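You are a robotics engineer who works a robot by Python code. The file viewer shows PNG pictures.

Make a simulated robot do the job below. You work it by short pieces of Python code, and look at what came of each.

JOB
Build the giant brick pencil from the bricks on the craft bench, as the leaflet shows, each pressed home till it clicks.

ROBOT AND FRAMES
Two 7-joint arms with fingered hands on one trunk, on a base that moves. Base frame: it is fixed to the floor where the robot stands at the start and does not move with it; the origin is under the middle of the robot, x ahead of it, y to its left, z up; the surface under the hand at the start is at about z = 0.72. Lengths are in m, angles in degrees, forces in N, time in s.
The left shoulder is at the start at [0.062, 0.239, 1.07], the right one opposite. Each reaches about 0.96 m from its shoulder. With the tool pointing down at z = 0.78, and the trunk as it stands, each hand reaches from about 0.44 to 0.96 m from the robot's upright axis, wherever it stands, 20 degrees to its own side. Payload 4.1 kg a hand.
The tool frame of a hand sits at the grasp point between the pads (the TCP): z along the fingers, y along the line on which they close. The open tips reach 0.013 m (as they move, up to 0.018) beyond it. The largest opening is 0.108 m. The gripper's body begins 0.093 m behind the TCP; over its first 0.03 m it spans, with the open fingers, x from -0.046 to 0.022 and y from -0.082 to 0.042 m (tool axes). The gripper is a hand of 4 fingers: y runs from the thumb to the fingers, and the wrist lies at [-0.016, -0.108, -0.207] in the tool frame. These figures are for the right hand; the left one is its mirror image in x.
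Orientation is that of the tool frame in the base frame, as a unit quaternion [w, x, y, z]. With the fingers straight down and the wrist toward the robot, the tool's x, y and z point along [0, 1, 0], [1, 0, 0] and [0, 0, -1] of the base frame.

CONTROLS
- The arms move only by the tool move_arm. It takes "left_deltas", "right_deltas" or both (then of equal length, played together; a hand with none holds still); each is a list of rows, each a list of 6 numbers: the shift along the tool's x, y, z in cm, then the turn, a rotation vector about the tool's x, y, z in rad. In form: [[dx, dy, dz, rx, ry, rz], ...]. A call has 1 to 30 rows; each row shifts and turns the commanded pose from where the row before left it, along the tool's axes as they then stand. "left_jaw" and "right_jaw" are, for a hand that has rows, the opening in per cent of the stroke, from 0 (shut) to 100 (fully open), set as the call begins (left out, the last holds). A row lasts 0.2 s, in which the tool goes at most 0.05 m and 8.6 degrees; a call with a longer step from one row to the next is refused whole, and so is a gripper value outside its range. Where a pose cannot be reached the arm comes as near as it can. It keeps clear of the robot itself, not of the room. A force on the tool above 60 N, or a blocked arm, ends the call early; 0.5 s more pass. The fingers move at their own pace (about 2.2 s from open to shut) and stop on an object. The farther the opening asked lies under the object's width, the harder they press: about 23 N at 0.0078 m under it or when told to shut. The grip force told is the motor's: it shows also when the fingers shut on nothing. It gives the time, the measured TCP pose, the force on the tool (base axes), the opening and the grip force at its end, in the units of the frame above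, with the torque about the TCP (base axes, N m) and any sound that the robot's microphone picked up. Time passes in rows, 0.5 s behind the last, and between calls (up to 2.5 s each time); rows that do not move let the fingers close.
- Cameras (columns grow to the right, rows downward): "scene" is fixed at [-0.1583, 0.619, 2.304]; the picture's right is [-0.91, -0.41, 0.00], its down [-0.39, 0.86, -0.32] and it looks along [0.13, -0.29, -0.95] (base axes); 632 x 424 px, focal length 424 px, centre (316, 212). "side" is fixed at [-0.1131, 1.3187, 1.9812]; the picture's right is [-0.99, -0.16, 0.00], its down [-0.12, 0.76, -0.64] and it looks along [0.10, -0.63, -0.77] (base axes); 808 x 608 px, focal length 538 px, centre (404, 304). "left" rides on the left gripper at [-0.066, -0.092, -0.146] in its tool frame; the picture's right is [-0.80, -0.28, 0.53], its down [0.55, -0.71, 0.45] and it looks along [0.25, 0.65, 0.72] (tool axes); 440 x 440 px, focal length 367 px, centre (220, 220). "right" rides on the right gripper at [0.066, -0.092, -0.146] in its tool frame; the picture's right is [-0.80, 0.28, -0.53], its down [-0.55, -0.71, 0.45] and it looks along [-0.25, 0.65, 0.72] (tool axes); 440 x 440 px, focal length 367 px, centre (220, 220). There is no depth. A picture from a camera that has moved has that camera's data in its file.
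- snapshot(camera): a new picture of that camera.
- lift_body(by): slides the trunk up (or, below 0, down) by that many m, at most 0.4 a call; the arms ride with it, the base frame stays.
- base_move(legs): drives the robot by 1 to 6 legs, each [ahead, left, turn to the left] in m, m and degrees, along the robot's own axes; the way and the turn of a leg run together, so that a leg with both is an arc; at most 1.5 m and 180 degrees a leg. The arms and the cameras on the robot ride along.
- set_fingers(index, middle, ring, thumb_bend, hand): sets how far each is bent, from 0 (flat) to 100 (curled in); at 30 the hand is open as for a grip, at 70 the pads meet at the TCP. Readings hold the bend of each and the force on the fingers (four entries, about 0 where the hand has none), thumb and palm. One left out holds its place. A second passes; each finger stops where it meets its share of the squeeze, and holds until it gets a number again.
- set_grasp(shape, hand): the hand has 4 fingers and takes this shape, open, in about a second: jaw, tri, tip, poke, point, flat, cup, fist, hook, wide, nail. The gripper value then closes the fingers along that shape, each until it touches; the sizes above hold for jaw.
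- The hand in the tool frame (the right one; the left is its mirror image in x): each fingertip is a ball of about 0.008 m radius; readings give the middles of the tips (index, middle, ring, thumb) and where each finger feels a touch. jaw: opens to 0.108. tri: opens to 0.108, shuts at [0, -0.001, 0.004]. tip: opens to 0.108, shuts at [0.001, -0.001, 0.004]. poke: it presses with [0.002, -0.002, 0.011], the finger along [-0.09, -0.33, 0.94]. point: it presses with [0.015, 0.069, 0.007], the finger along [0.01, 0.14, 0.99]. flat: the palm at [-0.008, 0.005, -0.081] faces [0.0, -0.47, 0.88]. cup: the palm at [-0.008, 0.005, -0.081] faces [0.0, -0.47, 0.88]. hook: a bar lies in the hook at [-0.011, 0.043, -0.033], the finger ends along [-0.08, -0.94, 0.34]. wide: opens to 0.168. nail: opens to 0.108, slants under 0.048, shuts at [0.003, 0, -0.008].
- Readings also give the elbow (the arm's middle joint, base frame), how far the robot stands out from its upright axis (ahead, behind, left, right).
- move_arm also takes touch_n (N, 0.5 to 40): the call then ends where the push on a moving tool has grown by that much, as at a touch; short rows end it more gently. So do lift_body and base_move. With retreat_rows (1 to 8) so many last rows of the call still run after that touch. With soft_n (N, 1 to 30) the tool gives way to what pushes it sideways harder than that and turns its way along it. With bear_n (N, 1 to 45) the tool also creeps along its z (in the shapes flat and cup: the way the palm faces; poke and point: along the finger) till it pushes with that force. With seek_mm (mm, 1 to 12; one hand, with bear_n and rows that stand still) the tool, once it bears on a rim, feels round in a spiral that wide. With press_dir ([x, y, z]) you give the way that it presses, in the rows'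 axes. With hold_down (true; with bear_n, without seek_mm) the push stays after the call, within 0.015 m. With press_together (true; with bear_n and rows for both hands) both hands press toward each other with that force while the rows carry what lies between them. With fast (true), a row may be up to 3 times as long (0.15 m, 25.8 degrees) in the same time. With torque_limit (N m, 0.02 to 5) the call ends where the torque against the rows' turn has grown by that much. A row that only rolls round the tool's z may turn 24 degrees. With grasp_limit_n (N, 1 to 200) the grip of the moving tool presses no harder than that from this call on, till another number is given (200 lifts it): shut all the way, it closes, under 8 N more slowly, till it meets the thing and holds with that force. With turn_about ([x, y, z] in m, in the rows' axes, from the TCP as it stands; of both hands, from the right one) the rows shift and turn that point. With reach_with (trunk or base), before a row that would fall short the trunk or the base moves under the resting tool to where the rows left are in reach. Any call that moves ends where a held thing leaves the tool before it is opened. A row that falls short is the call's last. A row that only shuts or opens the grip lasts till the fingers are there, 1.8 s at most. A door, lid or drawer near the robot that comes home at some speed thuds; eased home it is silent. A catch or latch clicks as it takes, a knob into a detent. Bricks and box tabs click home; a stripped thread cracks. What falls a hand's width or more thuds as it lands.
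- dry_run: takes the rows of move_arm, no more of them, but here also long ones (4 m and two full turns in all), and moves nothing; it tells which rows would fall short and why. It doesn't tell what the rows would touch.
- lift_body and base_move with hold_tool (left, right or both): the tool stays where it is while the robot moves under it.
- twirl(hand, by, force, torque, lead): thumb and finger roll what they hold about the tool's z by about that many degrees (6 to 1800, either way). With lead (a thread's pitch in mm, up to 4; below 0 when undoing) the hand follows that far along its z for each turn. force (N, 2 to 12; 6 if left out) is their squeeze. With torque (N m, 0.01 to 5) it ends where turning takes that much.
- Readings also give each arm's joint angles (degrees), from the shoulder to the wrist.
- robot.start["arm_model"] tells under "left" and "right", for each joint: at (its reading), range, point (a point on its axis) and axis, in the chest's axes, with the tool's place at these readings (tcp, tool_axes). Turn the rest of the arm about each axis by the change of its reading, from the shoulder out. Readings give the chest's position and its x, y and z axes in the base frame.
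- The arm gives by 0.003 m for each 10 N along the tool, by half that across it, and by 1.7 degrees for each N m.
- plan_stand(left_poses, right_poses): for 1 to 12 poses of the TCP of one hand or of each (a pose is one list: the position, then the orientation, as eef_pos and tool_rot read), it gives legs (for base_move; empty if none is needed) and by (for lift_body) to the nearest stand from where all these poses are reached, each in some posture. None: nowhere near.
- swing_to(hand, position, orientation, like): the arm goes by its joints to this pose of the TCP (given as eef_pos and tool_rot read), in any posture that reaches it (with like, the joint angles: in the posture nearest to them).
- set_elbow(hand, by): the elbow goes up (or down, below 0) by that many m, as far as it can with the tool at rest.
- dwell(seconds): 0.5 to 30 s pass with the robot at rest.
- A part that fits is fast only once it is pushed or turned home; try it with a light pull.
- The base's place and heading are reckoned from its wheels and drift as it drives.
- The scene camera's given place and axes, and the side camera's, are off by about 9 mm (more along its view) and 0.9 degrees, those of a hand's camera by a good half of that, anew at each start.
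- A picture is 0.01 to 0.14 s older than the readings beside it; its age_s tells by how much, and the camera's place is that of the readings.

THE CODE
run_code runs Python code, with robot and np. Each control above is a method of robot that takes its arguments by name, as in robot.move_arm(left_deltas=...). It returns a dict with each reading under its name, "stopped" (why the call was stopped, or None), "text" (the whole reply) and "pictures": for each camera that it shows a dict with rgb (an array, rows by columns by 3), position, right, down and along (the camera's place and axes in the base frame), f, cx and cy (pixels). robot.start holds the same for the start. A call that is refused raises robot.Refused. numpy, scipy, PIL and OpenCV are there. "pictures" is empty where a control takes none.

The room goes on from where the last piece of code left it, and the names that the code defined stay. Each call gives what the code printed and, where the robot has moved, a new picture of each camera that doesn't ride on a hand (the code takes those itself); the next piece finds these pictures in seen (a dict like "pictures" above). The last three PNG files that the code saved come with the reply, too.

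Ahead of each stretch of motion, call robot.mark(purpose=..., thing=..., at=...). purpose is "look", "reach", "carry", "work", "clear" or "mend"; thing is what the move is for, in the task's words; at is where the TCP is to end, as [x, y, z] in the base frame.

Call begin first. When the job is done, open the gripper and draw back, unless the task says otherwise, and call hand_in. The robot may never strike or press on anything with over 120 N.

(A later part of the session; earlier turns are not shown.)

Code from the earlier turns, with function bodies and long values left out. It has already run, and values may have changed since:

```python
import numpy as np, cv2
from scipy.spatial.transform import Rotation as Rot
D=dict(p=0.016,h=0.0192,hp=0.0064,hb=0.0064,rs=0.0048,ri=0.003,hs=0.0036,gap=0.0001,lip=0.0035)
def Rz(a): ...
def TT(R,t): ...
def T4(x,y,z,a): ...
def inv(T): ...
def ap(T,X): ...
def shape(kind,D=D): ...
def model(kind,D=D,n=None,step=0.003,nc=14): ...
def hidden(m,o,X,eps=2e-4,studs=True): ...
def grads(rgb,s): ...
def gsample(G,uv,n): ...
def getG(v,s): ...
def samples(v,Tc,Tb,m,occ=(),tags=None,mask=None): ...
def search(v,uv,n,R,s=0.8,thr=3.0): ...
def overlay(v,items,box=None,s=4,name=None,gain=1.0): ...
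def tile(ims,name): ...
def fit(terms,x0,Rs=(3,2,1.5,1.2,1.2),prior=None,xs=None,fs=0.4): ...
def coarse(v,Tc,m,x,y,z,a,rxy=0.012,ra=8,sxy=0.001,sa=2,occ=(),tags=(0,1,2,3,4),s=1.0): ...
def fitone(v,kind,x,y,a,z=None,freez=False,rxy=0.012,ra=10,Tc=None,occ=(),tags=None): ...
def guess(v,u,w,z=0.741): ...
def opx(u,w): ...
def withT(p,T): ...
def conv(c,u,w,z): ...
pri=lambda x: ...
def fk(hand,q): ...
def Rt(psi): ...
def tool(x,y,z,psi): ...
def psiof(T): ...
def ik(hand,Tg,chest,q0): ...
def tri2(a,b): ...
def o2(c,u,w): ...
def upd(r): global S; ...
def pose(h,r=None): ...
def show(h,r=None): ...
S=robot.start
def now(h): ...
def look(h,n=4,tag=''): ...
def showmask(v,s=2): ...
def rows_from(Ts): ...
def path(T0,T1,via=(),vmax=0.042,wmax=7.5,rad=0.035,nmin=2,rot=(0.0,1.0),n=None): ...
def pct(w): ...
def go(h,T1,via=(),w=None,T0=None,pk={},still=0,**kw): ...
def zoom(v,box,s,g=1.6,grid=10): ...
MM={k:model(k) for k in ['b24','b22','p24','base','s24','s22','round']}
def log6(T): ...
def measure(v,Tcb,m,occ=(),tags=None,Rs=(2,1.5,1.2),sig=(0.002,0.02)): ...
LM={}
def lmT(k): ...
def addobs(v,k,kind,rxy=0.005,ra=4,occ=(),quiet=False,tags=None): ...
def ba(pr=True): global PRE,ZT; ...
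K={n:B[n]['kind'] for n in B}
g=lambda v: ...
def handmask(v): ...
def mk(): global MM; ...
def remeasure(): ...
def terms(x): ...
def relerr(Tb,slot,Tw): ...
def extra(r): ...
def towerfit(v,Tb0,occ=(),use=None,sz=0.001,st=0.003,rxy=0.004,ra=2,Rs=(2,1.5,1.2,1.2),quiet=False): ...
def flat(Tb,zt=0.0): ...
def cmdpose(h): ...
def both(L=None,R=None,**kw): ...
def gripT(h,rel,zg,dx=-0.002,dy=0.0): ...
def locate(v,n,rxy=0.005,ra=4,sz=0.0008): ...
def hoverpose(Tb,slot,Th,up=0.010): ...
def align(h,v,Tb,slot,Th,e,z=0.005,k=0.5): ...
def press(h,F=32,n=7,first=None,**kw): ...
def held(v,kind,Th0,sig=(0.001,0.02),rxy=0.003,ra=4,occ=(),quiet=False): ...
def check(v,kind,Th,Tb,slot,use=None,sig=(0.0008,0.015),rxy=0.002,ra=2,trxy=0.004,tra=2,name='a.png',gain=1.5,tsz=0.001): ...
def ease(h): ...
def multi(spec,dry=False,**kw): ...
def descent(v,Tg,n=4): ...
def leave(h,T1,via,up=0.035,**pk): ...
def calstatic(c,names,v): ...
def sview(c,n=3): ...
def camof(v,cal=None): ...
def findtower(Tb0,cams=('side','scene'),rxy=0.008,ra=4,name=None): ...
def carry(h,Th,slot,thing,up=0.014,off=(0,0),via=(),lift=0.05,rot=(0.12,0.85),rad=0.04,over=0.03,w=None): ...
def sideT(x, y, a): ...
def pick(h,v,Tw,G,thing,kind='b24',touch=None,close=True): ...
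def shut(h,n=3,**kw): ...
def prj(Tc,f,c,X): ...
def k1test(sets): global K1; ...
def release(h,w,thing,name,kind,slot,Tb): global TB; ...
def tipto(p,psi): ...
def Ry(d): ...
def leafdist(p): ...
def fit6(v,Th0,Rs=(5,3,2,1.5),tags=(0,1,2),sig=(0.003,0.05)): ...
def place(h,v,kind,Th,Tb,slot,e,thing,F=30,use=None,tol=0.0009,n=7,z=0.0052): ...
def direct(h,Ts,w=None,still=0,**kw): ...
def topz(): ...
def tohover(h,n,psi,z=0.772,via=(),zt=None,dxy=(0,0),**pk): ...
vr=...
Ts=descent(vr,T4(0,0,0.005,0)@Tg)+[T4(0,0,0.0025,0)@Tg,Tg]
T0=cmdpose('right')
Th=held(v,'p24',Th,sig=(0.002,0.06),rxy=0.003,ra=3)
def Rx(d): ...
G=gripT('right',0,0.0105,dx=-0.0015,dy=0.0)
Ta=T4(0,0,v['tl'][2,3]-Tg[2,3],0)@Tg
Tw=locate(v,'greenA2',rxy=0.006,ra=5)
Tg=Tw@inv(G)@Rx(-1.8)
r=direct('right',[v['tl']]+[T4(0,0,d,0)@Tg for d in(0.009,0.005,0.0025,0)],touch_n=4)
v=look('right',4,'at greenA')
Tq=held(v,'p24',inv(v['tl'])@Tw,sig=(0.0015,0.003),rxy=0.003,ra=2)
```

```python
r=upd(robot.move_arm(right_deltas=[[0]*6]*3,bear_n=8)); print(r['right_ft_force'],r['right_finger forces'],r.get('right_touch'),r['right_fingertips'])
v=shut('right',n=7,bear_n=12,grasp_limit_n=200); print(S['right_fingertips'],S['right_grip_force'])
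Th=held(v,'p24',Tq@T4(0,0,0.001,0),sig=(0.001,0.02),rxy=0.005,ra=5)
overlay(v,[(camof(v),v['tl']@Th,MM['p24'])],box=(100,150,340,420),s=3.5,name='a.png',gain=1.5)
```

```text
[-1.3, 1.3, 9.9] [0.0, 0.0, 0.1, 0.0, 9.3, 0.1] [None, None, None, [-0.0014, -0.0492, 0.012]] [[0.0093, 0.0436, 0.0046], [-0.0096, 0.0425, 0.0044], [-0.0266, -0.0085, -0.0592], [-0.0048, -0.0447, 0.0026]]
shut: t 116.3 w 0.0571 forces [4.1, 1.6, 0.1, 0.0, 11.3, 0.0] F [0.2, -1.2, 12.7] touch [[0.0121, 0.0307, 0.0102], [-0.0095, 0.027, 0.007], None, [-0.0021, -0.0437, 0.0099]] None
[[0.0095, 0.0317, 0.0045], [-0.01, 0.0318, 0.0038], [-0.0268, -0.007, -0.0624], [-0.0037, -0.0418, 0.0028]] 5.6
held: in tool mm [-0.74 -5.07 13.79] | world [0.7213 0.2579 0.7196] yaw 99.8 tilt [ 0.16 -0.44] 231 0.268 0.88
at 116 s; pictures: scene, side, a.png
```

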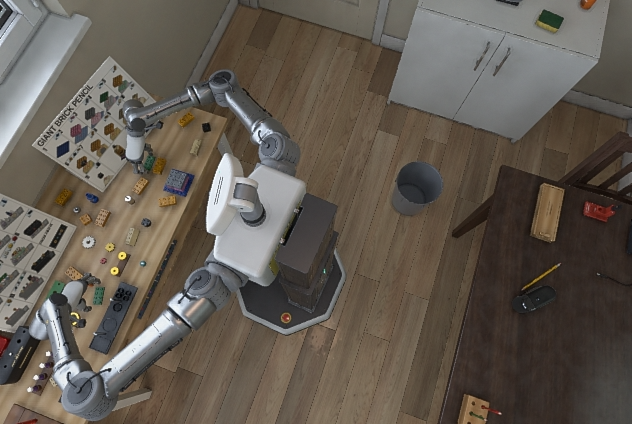

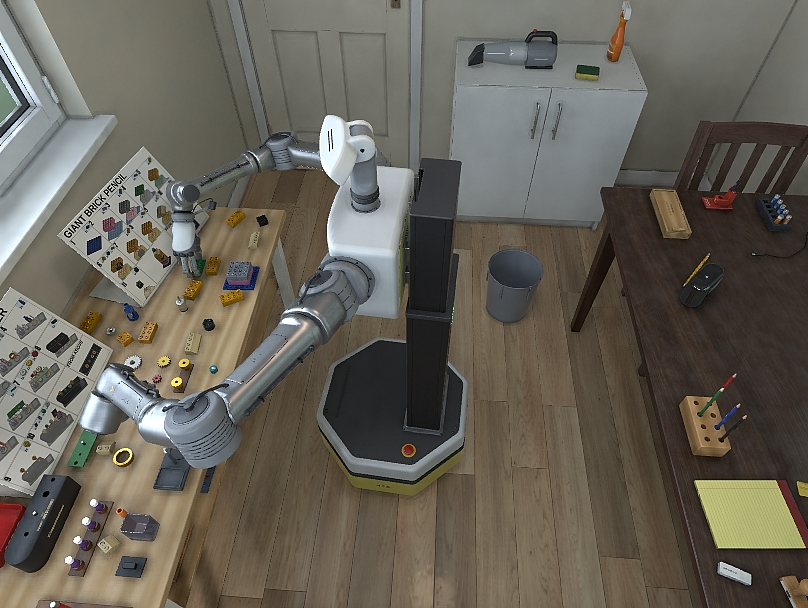

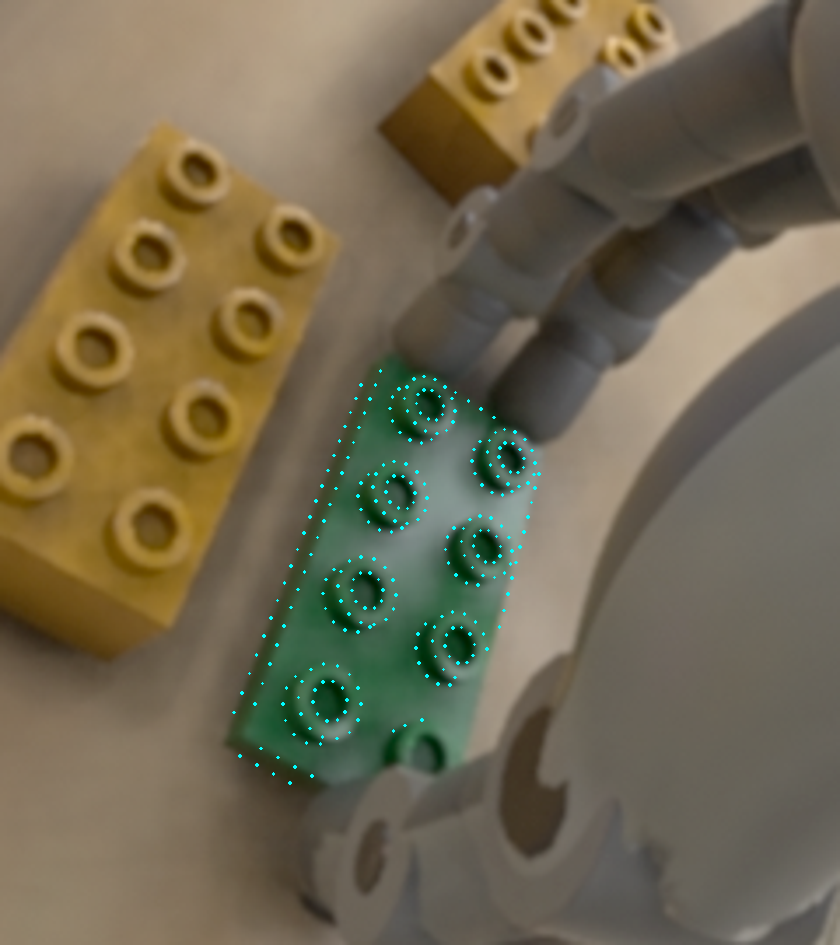

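```python
T0=cmdpose('right'); Tn=now('right'); r=direct('right',[T0,Tn,T4(0,0,0.004,0)@Tn,T4(0,0,0.012,0)@Tn]); print(r['right_finger forces'],r.get('right_touch'),r['right_fingertips'],r['right_grip_force'])
v=look('right',6,'lifted'); zoom(v,(100,150,340,420),4,g=1.4,grid=40).save('a.png')
```

```text
right rows 3 t 117.7 pos [0.7208 0.2618 0.746 ] psi 99.26 F [0.1, 0.2, 0.3] w 0.0325 stop stopped in row 3 (right hand): the held thing left the tool; the commanded pose is now the measured one heard None
[0.0, 0.0, 0.1, 0.0, 0.0, 0.0] None [[0.0091, 0.0235, 0.0033], [-0.0103, 0.0219, 0.0037], [-0.0268, -0.0085, -0.0597], [-0.0019, -0.0257, 0.0025]] 0.0
at 119 s; pictures: scene, side, a.png
```

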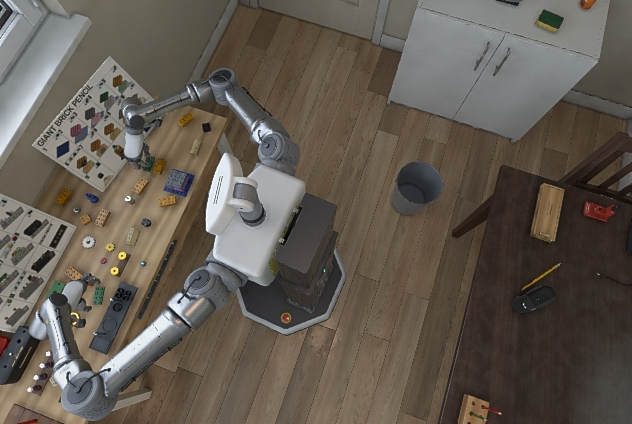

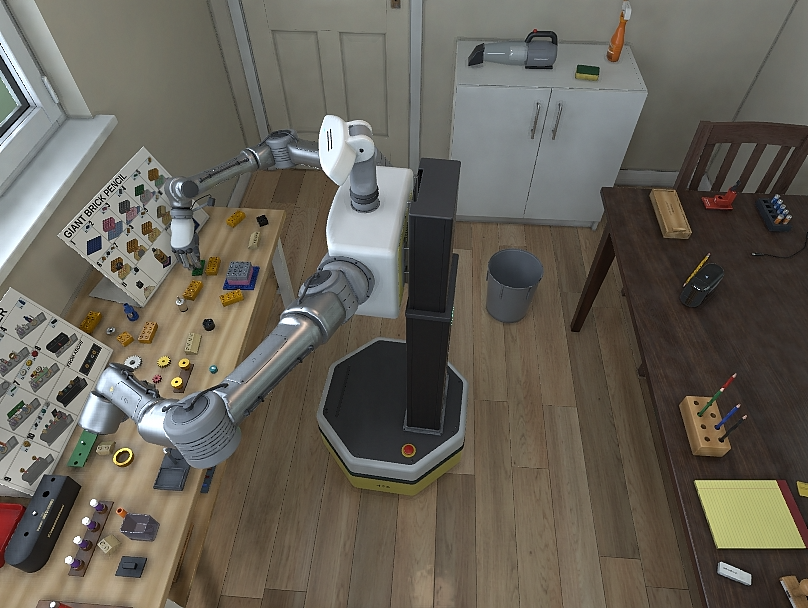

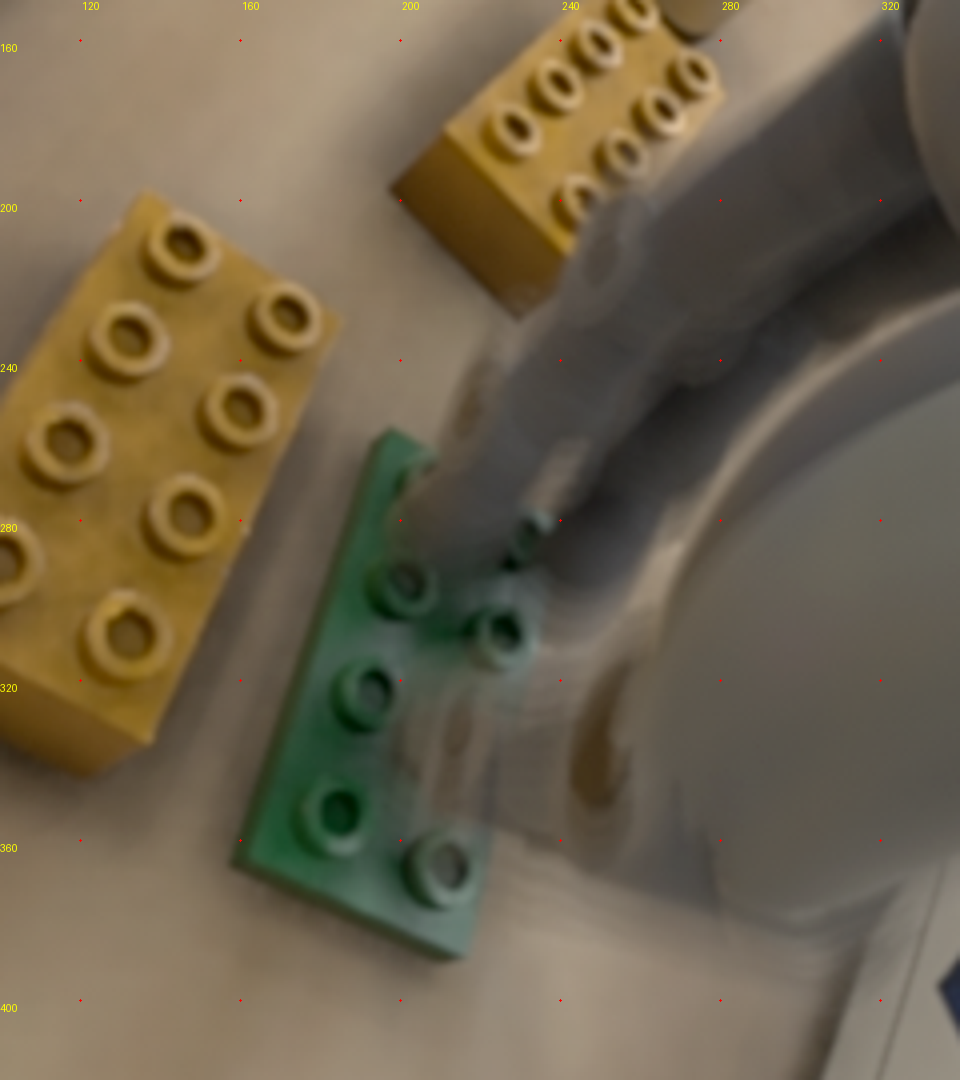

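```python
robot.mark(purpose='reach',thing='green plate',at=[0.613,0.789,0.725])
r=upd(robot.set_grasp(shape='nail',hand='left')); print(r['left_fingertips'],r['left_gripper_width'])
r=upd(robot.move_arm(left_deltas=[[0]*6],left_jaw=pct(0.040))); print(r['left_fingertips'],r['left_gripper_width'],r['left_bend'],r['time_s'])
vl=look('left',6,'nail'); v=look('right',6,'after slip')
tile([zoom(vl,(110,150,310,410),5,g=1.5,grid=20),showmask(vl,2)],'a.png')
sv=sview('side',6); zoom(sv,(70,370,190,480),8,g=1.2,grid=20).save('b.png')
```

```text
[[-0.0006, 0.0607, 0.0031], [0.0097, -0.0042, -0.0483], [0.0275, -0.008, -0.0603], [0.007, -0.0609, 0.0024]] 0.1056
[[-0.0015, 0.0281, -0.0075], [0.0094, -0.0041, -0.0506], [0.0275, -0.008, -0.0603], [0.0009, -0.0287, -0.0092]] 0.0411 [62.0, 93.0, 95.0, 30.0] 121.9
at 122 s; pictures: scene, side, a.png, b.png
```

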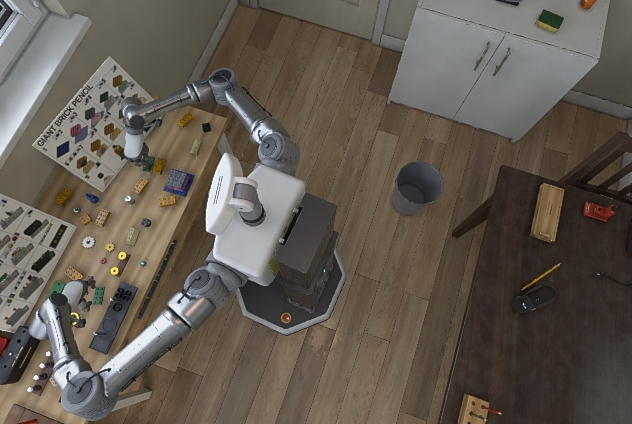

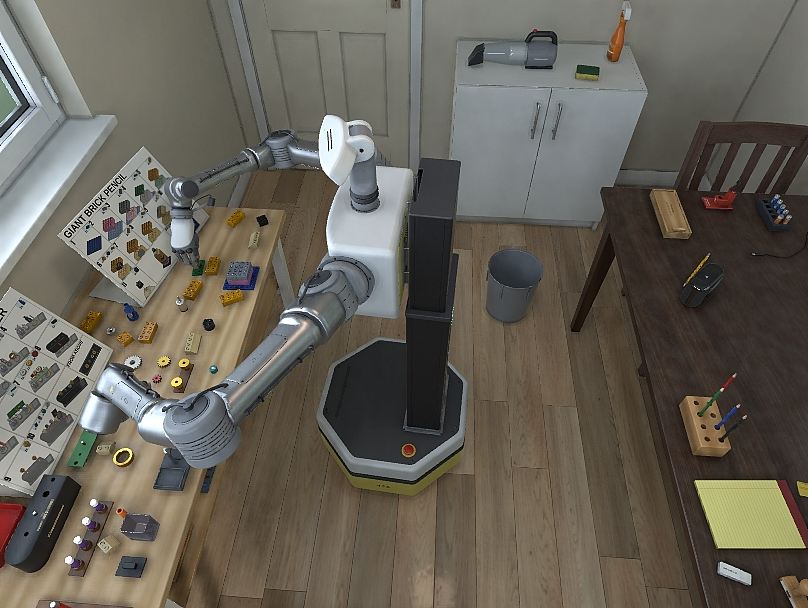

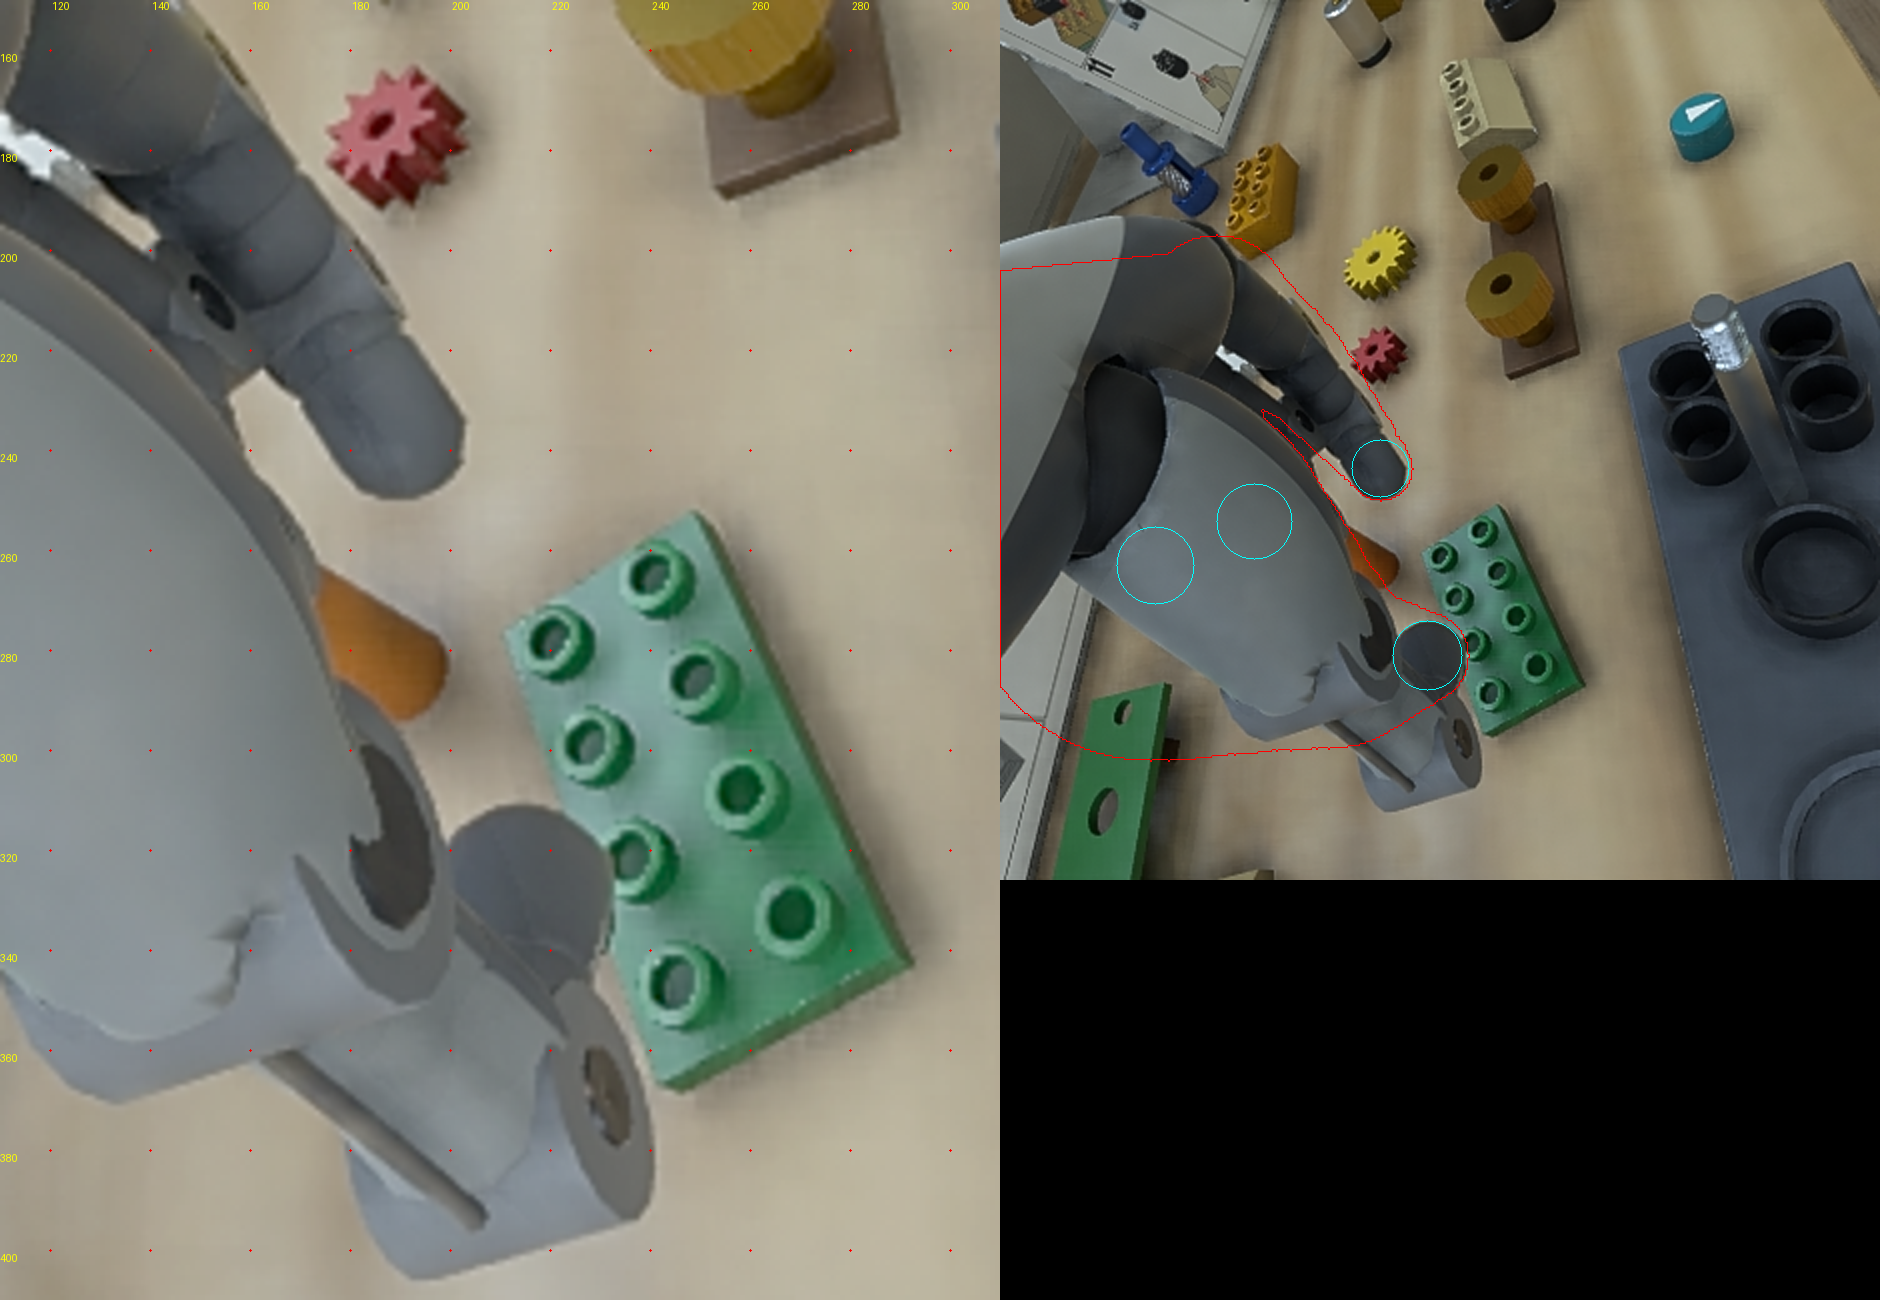

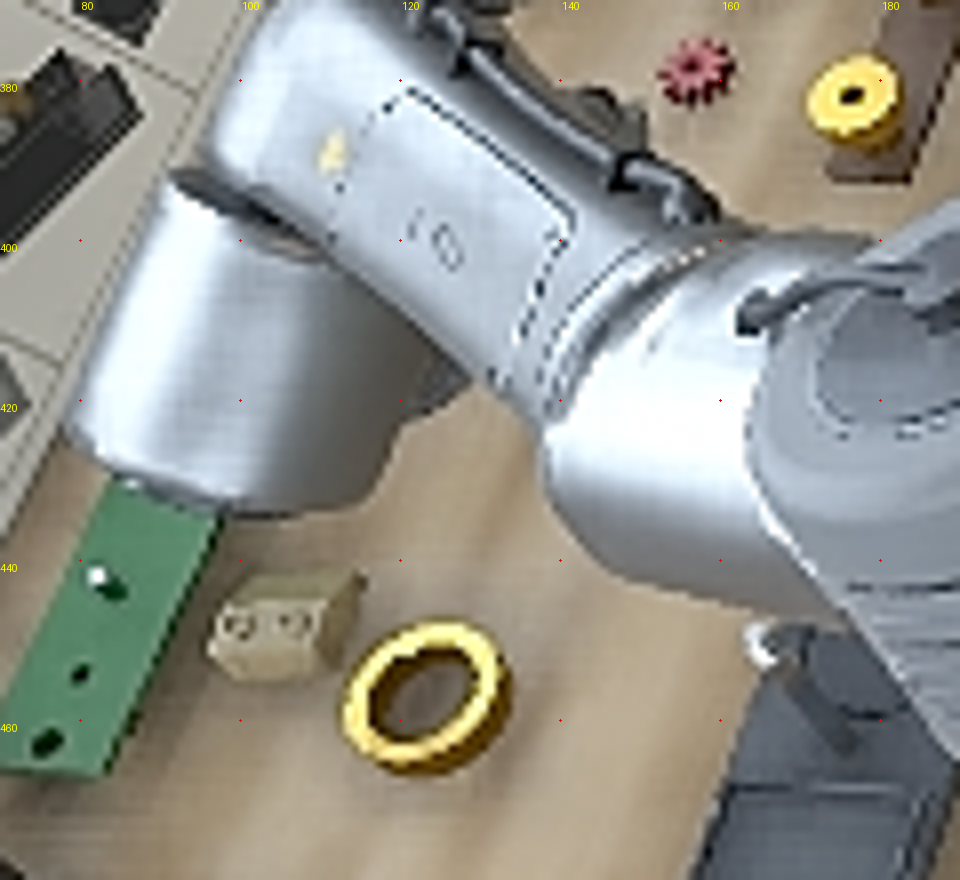

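```python
robot.mark(purpose='look',thing='green plate',at=[0.613,0.789,0.77])
r=upd(robot.move_arm(left_deltas=[[0]*6],left_jaw=pct(0.064))); print(r['left_fingertips'],r['left_gripper_width'],r['left_bend'],r['time_s'])
vl2=look('left',6,'nail64')
tile([zoom(vl,(130,170,300,420),5,g=1.5,grid=20),zoom(vl2,(130,170,300,420),5,g=1.5,grid=20)],'a.png')
```

```text
[[0.0, 0.0388, -0.0004], [0.0094, -0.0041, -0.0506], [0.0275, -0.008, -0.0603], [0.0042, -0.0401, -0.0017]] 0.0638 [48.0, 93.0, 95.0, 41.0] 123.2
at 123 s; pictures: scene, side, a.png
```

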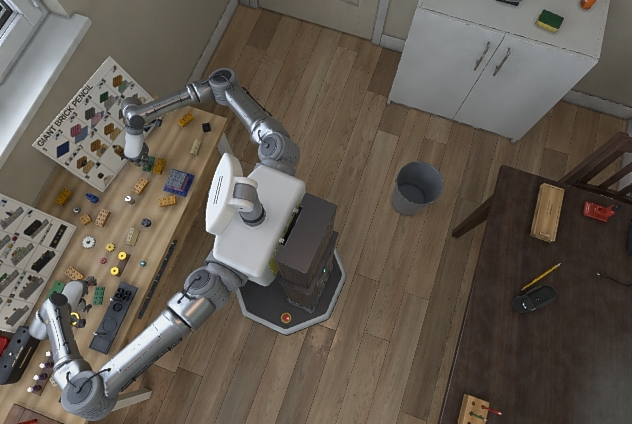

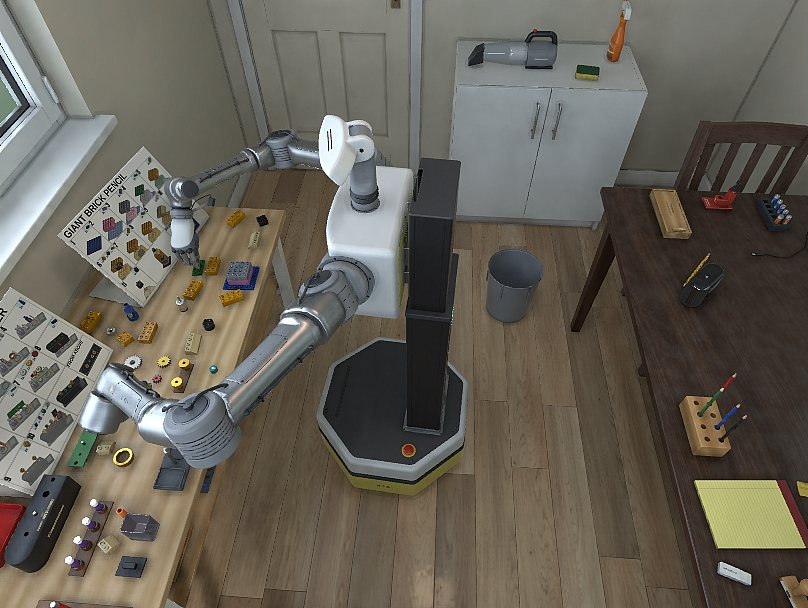

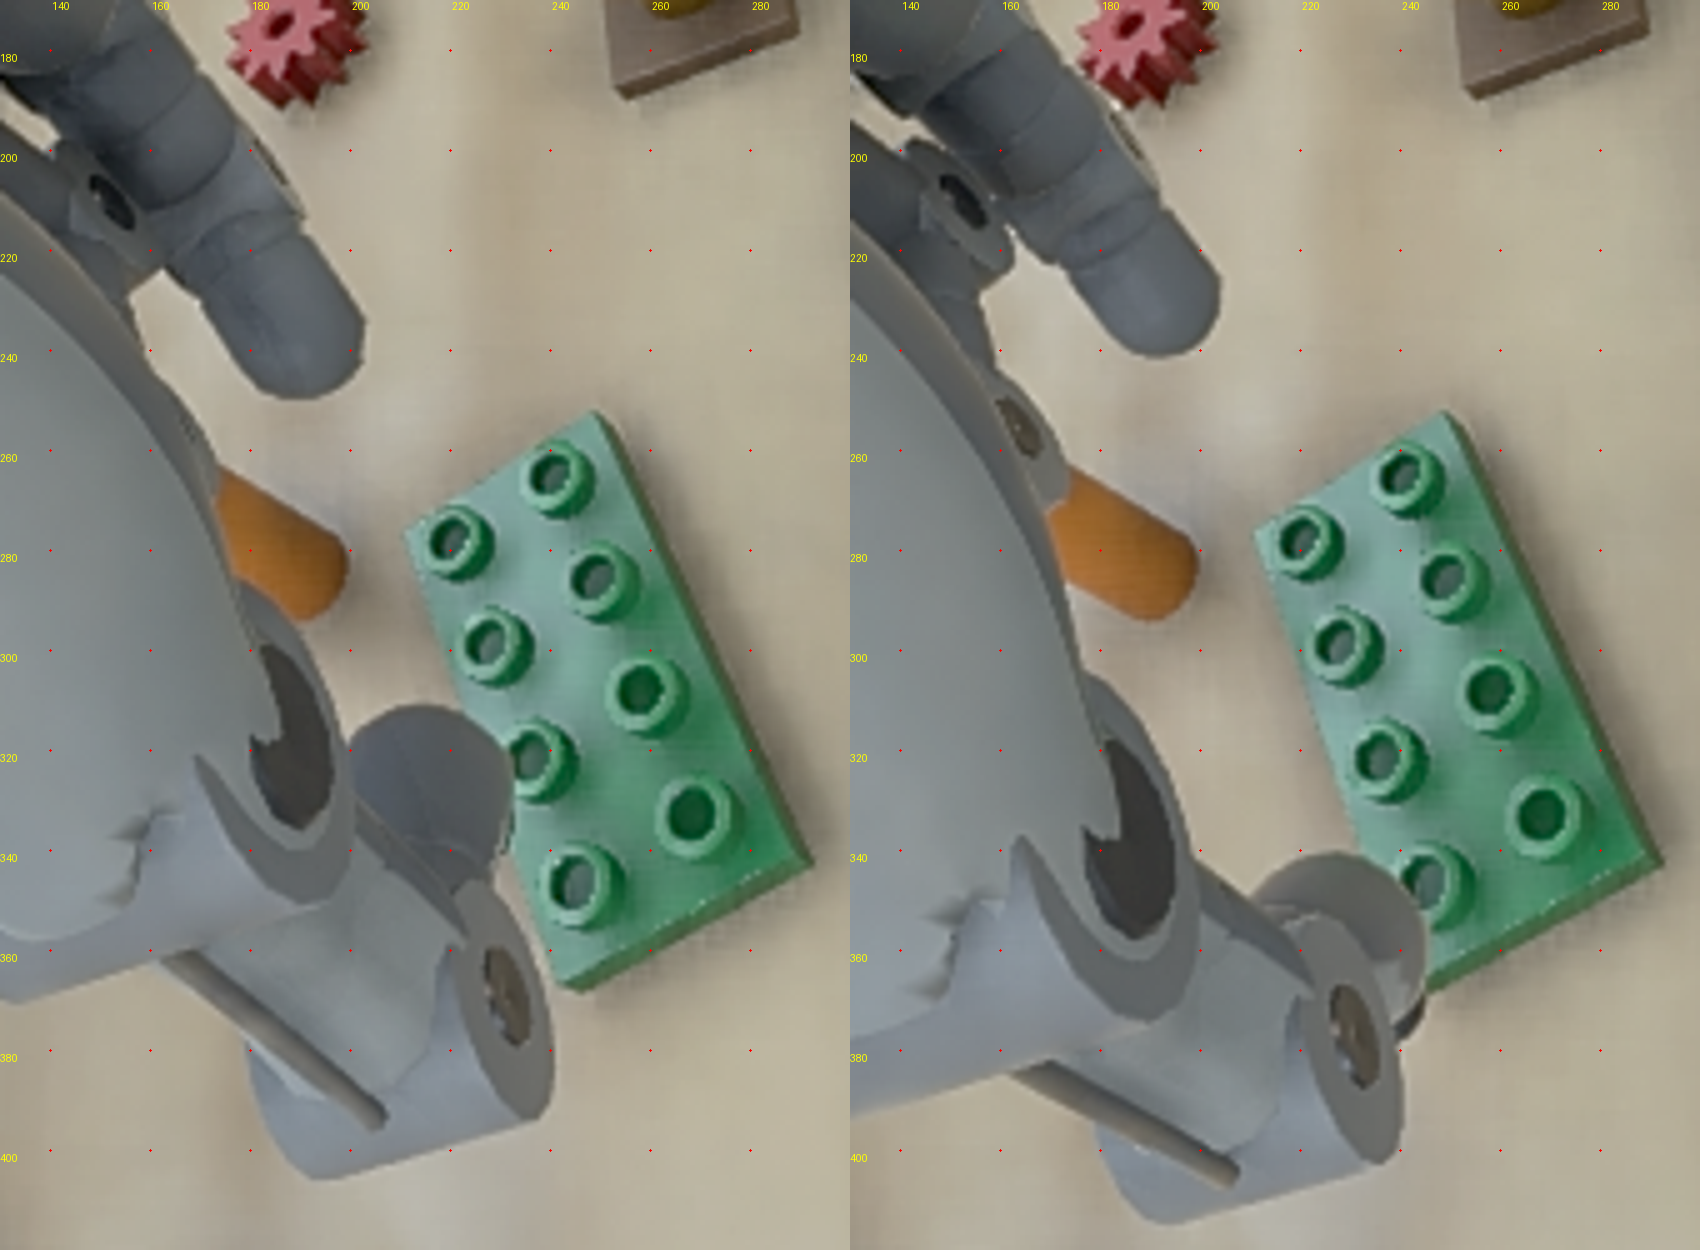

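```python
Tw=locate(vl2,'greenB')
x,info=fit(lambda q:[(vl2,camof(vl2),T4(0,0,-q[0],0)@Tw@T4(q[1],q[2],q[3],q[4]),model('p24',dict(D,hp=0.0064+q[0])),(),None)],[-0.001,0,0,0,0],Rs=(2.5,1.5,1.2),prior=lambda q:q[3]/0.0003); print('thickness',0.0064+x[0],x,info['med'])
G=gripT('left',180,0.0055,dx=-0.002,dy=-0.0006); G=TT(Rz(2.5),[0,0,0])@G if False else G
Tg=Tw@inv(G); Tg=T4(Tw[0,3],Tw[1,3],0,0)@T4(0,0,0,-2.0)@T4(-Tw[0,3],-Tw[1,3],0,0)@Tg
print('tips in plate mm',(ap(inv(Tw)@Tg,np.array(S['left_fingertips'])[[0,3]])*1000).round(1))
robot.mark(purpose='reach',thing='green plate',at=list(Tg[:3,3]))
r=direct('left',descent(vl2,T4(0,0,0.012,0)@Tg,n=3))
vl=look('left',4,'near greenB'); Tw=locate(vl,'greenB'); print('tips in plate mm',(ap(inv(Tw)@vl['tl'],np.array(S['left_fingertips'])[[0,3]])*1000).round(1))
```

```text
held: in tool mm [ 2.46  1.93 51.08] | world [0.6148 0.7898 0.7194] yaw 112.44 tilt [-0.01  0.02] 285 0.288 0.84
thickness 0.005758994762957024 [-6.41005237e-04  5.84567345e-06  2.15061308e-05  1.82156828e-05
 -1.48131509e-03] 0.271
tips in plate mm [[-39.3   3.4   5.9]
 [ 39.4  -3.6   7.2]]
left rows 3 t 124.3 pos [0.6135 0.7878 0.7359] psi -69.46 F [0.0, 0.1, 0.4] w 0.0638 stop None heard None
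held: in tool mm [ 1.16 -0.7  17.06] | world [0.6143 0.7888 0.7188] yaw 112.33 tilt [-0.01  0.  ] 250 0.324 0.81
tips in plate mm [[-39.4   2.4  17.5]
 [ 39.3  -4.3  18.7]]
at 124 s; pictures: scene, side
```

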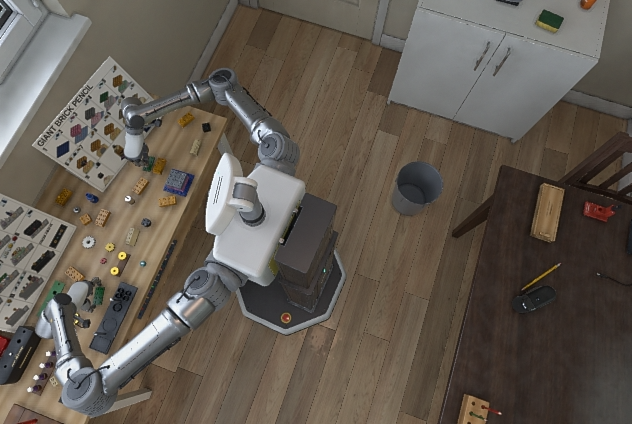

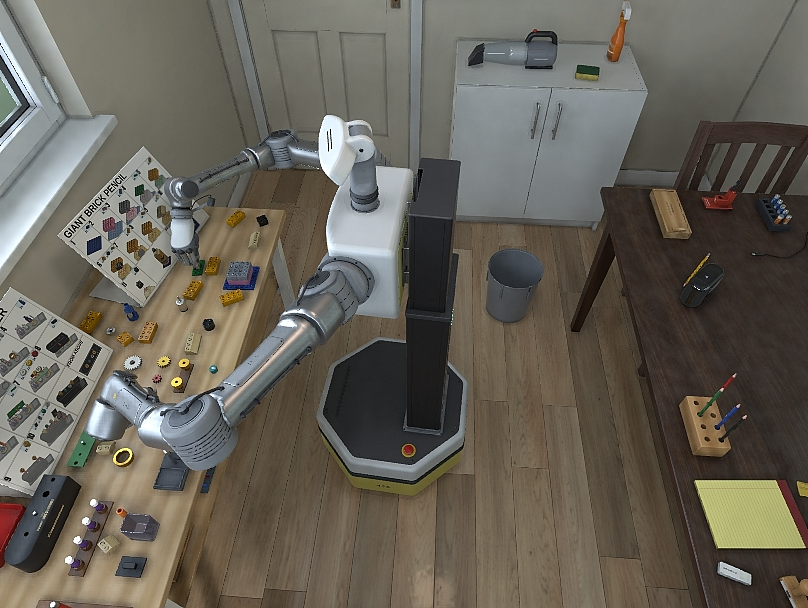

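```python
import inspect
print(LM.keys()); print({k:np.round(v,4).tolist() if not isinstance(v,str) else v for k,v in LM.items()} if not isinstance(list(LM.values())[0],tuple) else LM)
print(K)
vl2=look('left',4)
print(type(vl2), vl2.keys() if hasattr(vl2,'keys') else dir(vl2))
from PIL import Image
sv=robot.snapshot(camera='side')
print(sv.keys())
Image.fromarray(np.array(sv['pictures']['side']['rgb']).astype(np.uint8)).resize((1616,1216),Image.LANCZOS).save('side.png')
```

```text
dict_keys(['Y4', 'Y3', 'pinkB', 'T2', 'round', 'Y5', 'Y22', 'Y6', 'greenA', 'pinkA', 'greyA', 'Y1', 'greyB', 'blk', 'T1', 'Y7', 'greenB', 'S1', 'S2', 'Y2', 'base', 'greyA2', 'Y4b', 'Y2b', 'greyB2', 'greyB3', 'greenA2'])
{'Y4': [0.5748, 0.35, 0.0, 3.6677], 'Y3': [0.6965, 0.3576, 0.0, 84.6167], 'pinkB': [0.6976, 0.5362, 0.0, 117.351], 'T2': [0.6156, 0.5485, 0.0, -78.0963], 'round': [0.5972, 0.4777, 0.0, 14.9095], 'Y5': [0.7606, 0.5315, 0.0, 95.8784], 'Y22': [0.8151, 0.5628, 0.0, -27.7373], 'Y6': [0.9446, 0.5228, 0.0, 89.9644], 'greenA': [0.7201, 0.2661, 0.0, 95.9274], 'pinkA': [0.6664, 0.1082, 0.0, 103.4973], 'greyA': [0.7205, 0.1394, 0.0, 85.0199], 'Y1': [0.6788, 0.0242, 0.0, 68.7416], 'greyB': [0.7402, 0.023, 0.0, 92.6948], 'blk': [0.5849, 0.0205, 0.0, 37.974], 'T1': [0.5818, 0.1178, 0.0, 99.494], 'Y7': [0.7315, 0.7598, 0.0, -11.6617], 'greenB': [0.6135, 0.789, 0.0, 112.4305], 'S1': [0.7046, 0.8778, 0.0, 11.8049], 'S2': [0.5976, 1.1003, 0.0, -28.399], 'Y2': [0.672, 0.2418, 0.0, 100.5566], 'base': [0.5767, 0.2438, 0.0, 5.9551], 'greyA2': [0.7245, 0.1464, 0.0, 84.7472], 'Y4b': [0.5682, 0.3687, 0.0, 35.4602], 'Y2b': [0.6754, 0.2458, 0.0, 98.876], 'greyB2': [0.6499, 0.171, 0.0, 113.0155], 'greyB3': [0.7383, 0.1357, 0.0, 92.0], 'greenA2': [0.7213, 0.262, 0.0, 96.8]}
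{'Y4': 'b24', 'Y3': 'b24', 'pinkB': 'b24', 'T2': 's24', 'round': 'round', 'Y5': 'b24', 'Y22': 'b22', 'Y6': 'b24', 'greenA': 'p24', 'pinkA': 'b24', 'greyA': 'b24', 'Y1': 'b24', 'greyB': 'b24', 'blk': 'b22', 'T1': 's24', 'Y7': 'b24', 'greenB': 'p24', 'S1': 's22', 'S2': 's22', 'Y2': 'b24', 'base': 'base', 'greyA2': 'b24', 'Y4b': 'b24', 'Y2b': 'b24', 'greyB2': 'b24', 'greyB3': 'b24', 'greenA2': 'p24'}
<class 'dict'> dict_keys(['position', 'right', 'down', 'along', 'f', 'cx', 'cy', 'age_s', 'rgb', 'hand', 'tool', 'Tn', 'tl', 'tag', 'tips', 'id', 'zmask', 'mask'])
dict_keys(['stopped', 'text', 'taken', 'pictures'])
at 124 s; pictures: side.png
```

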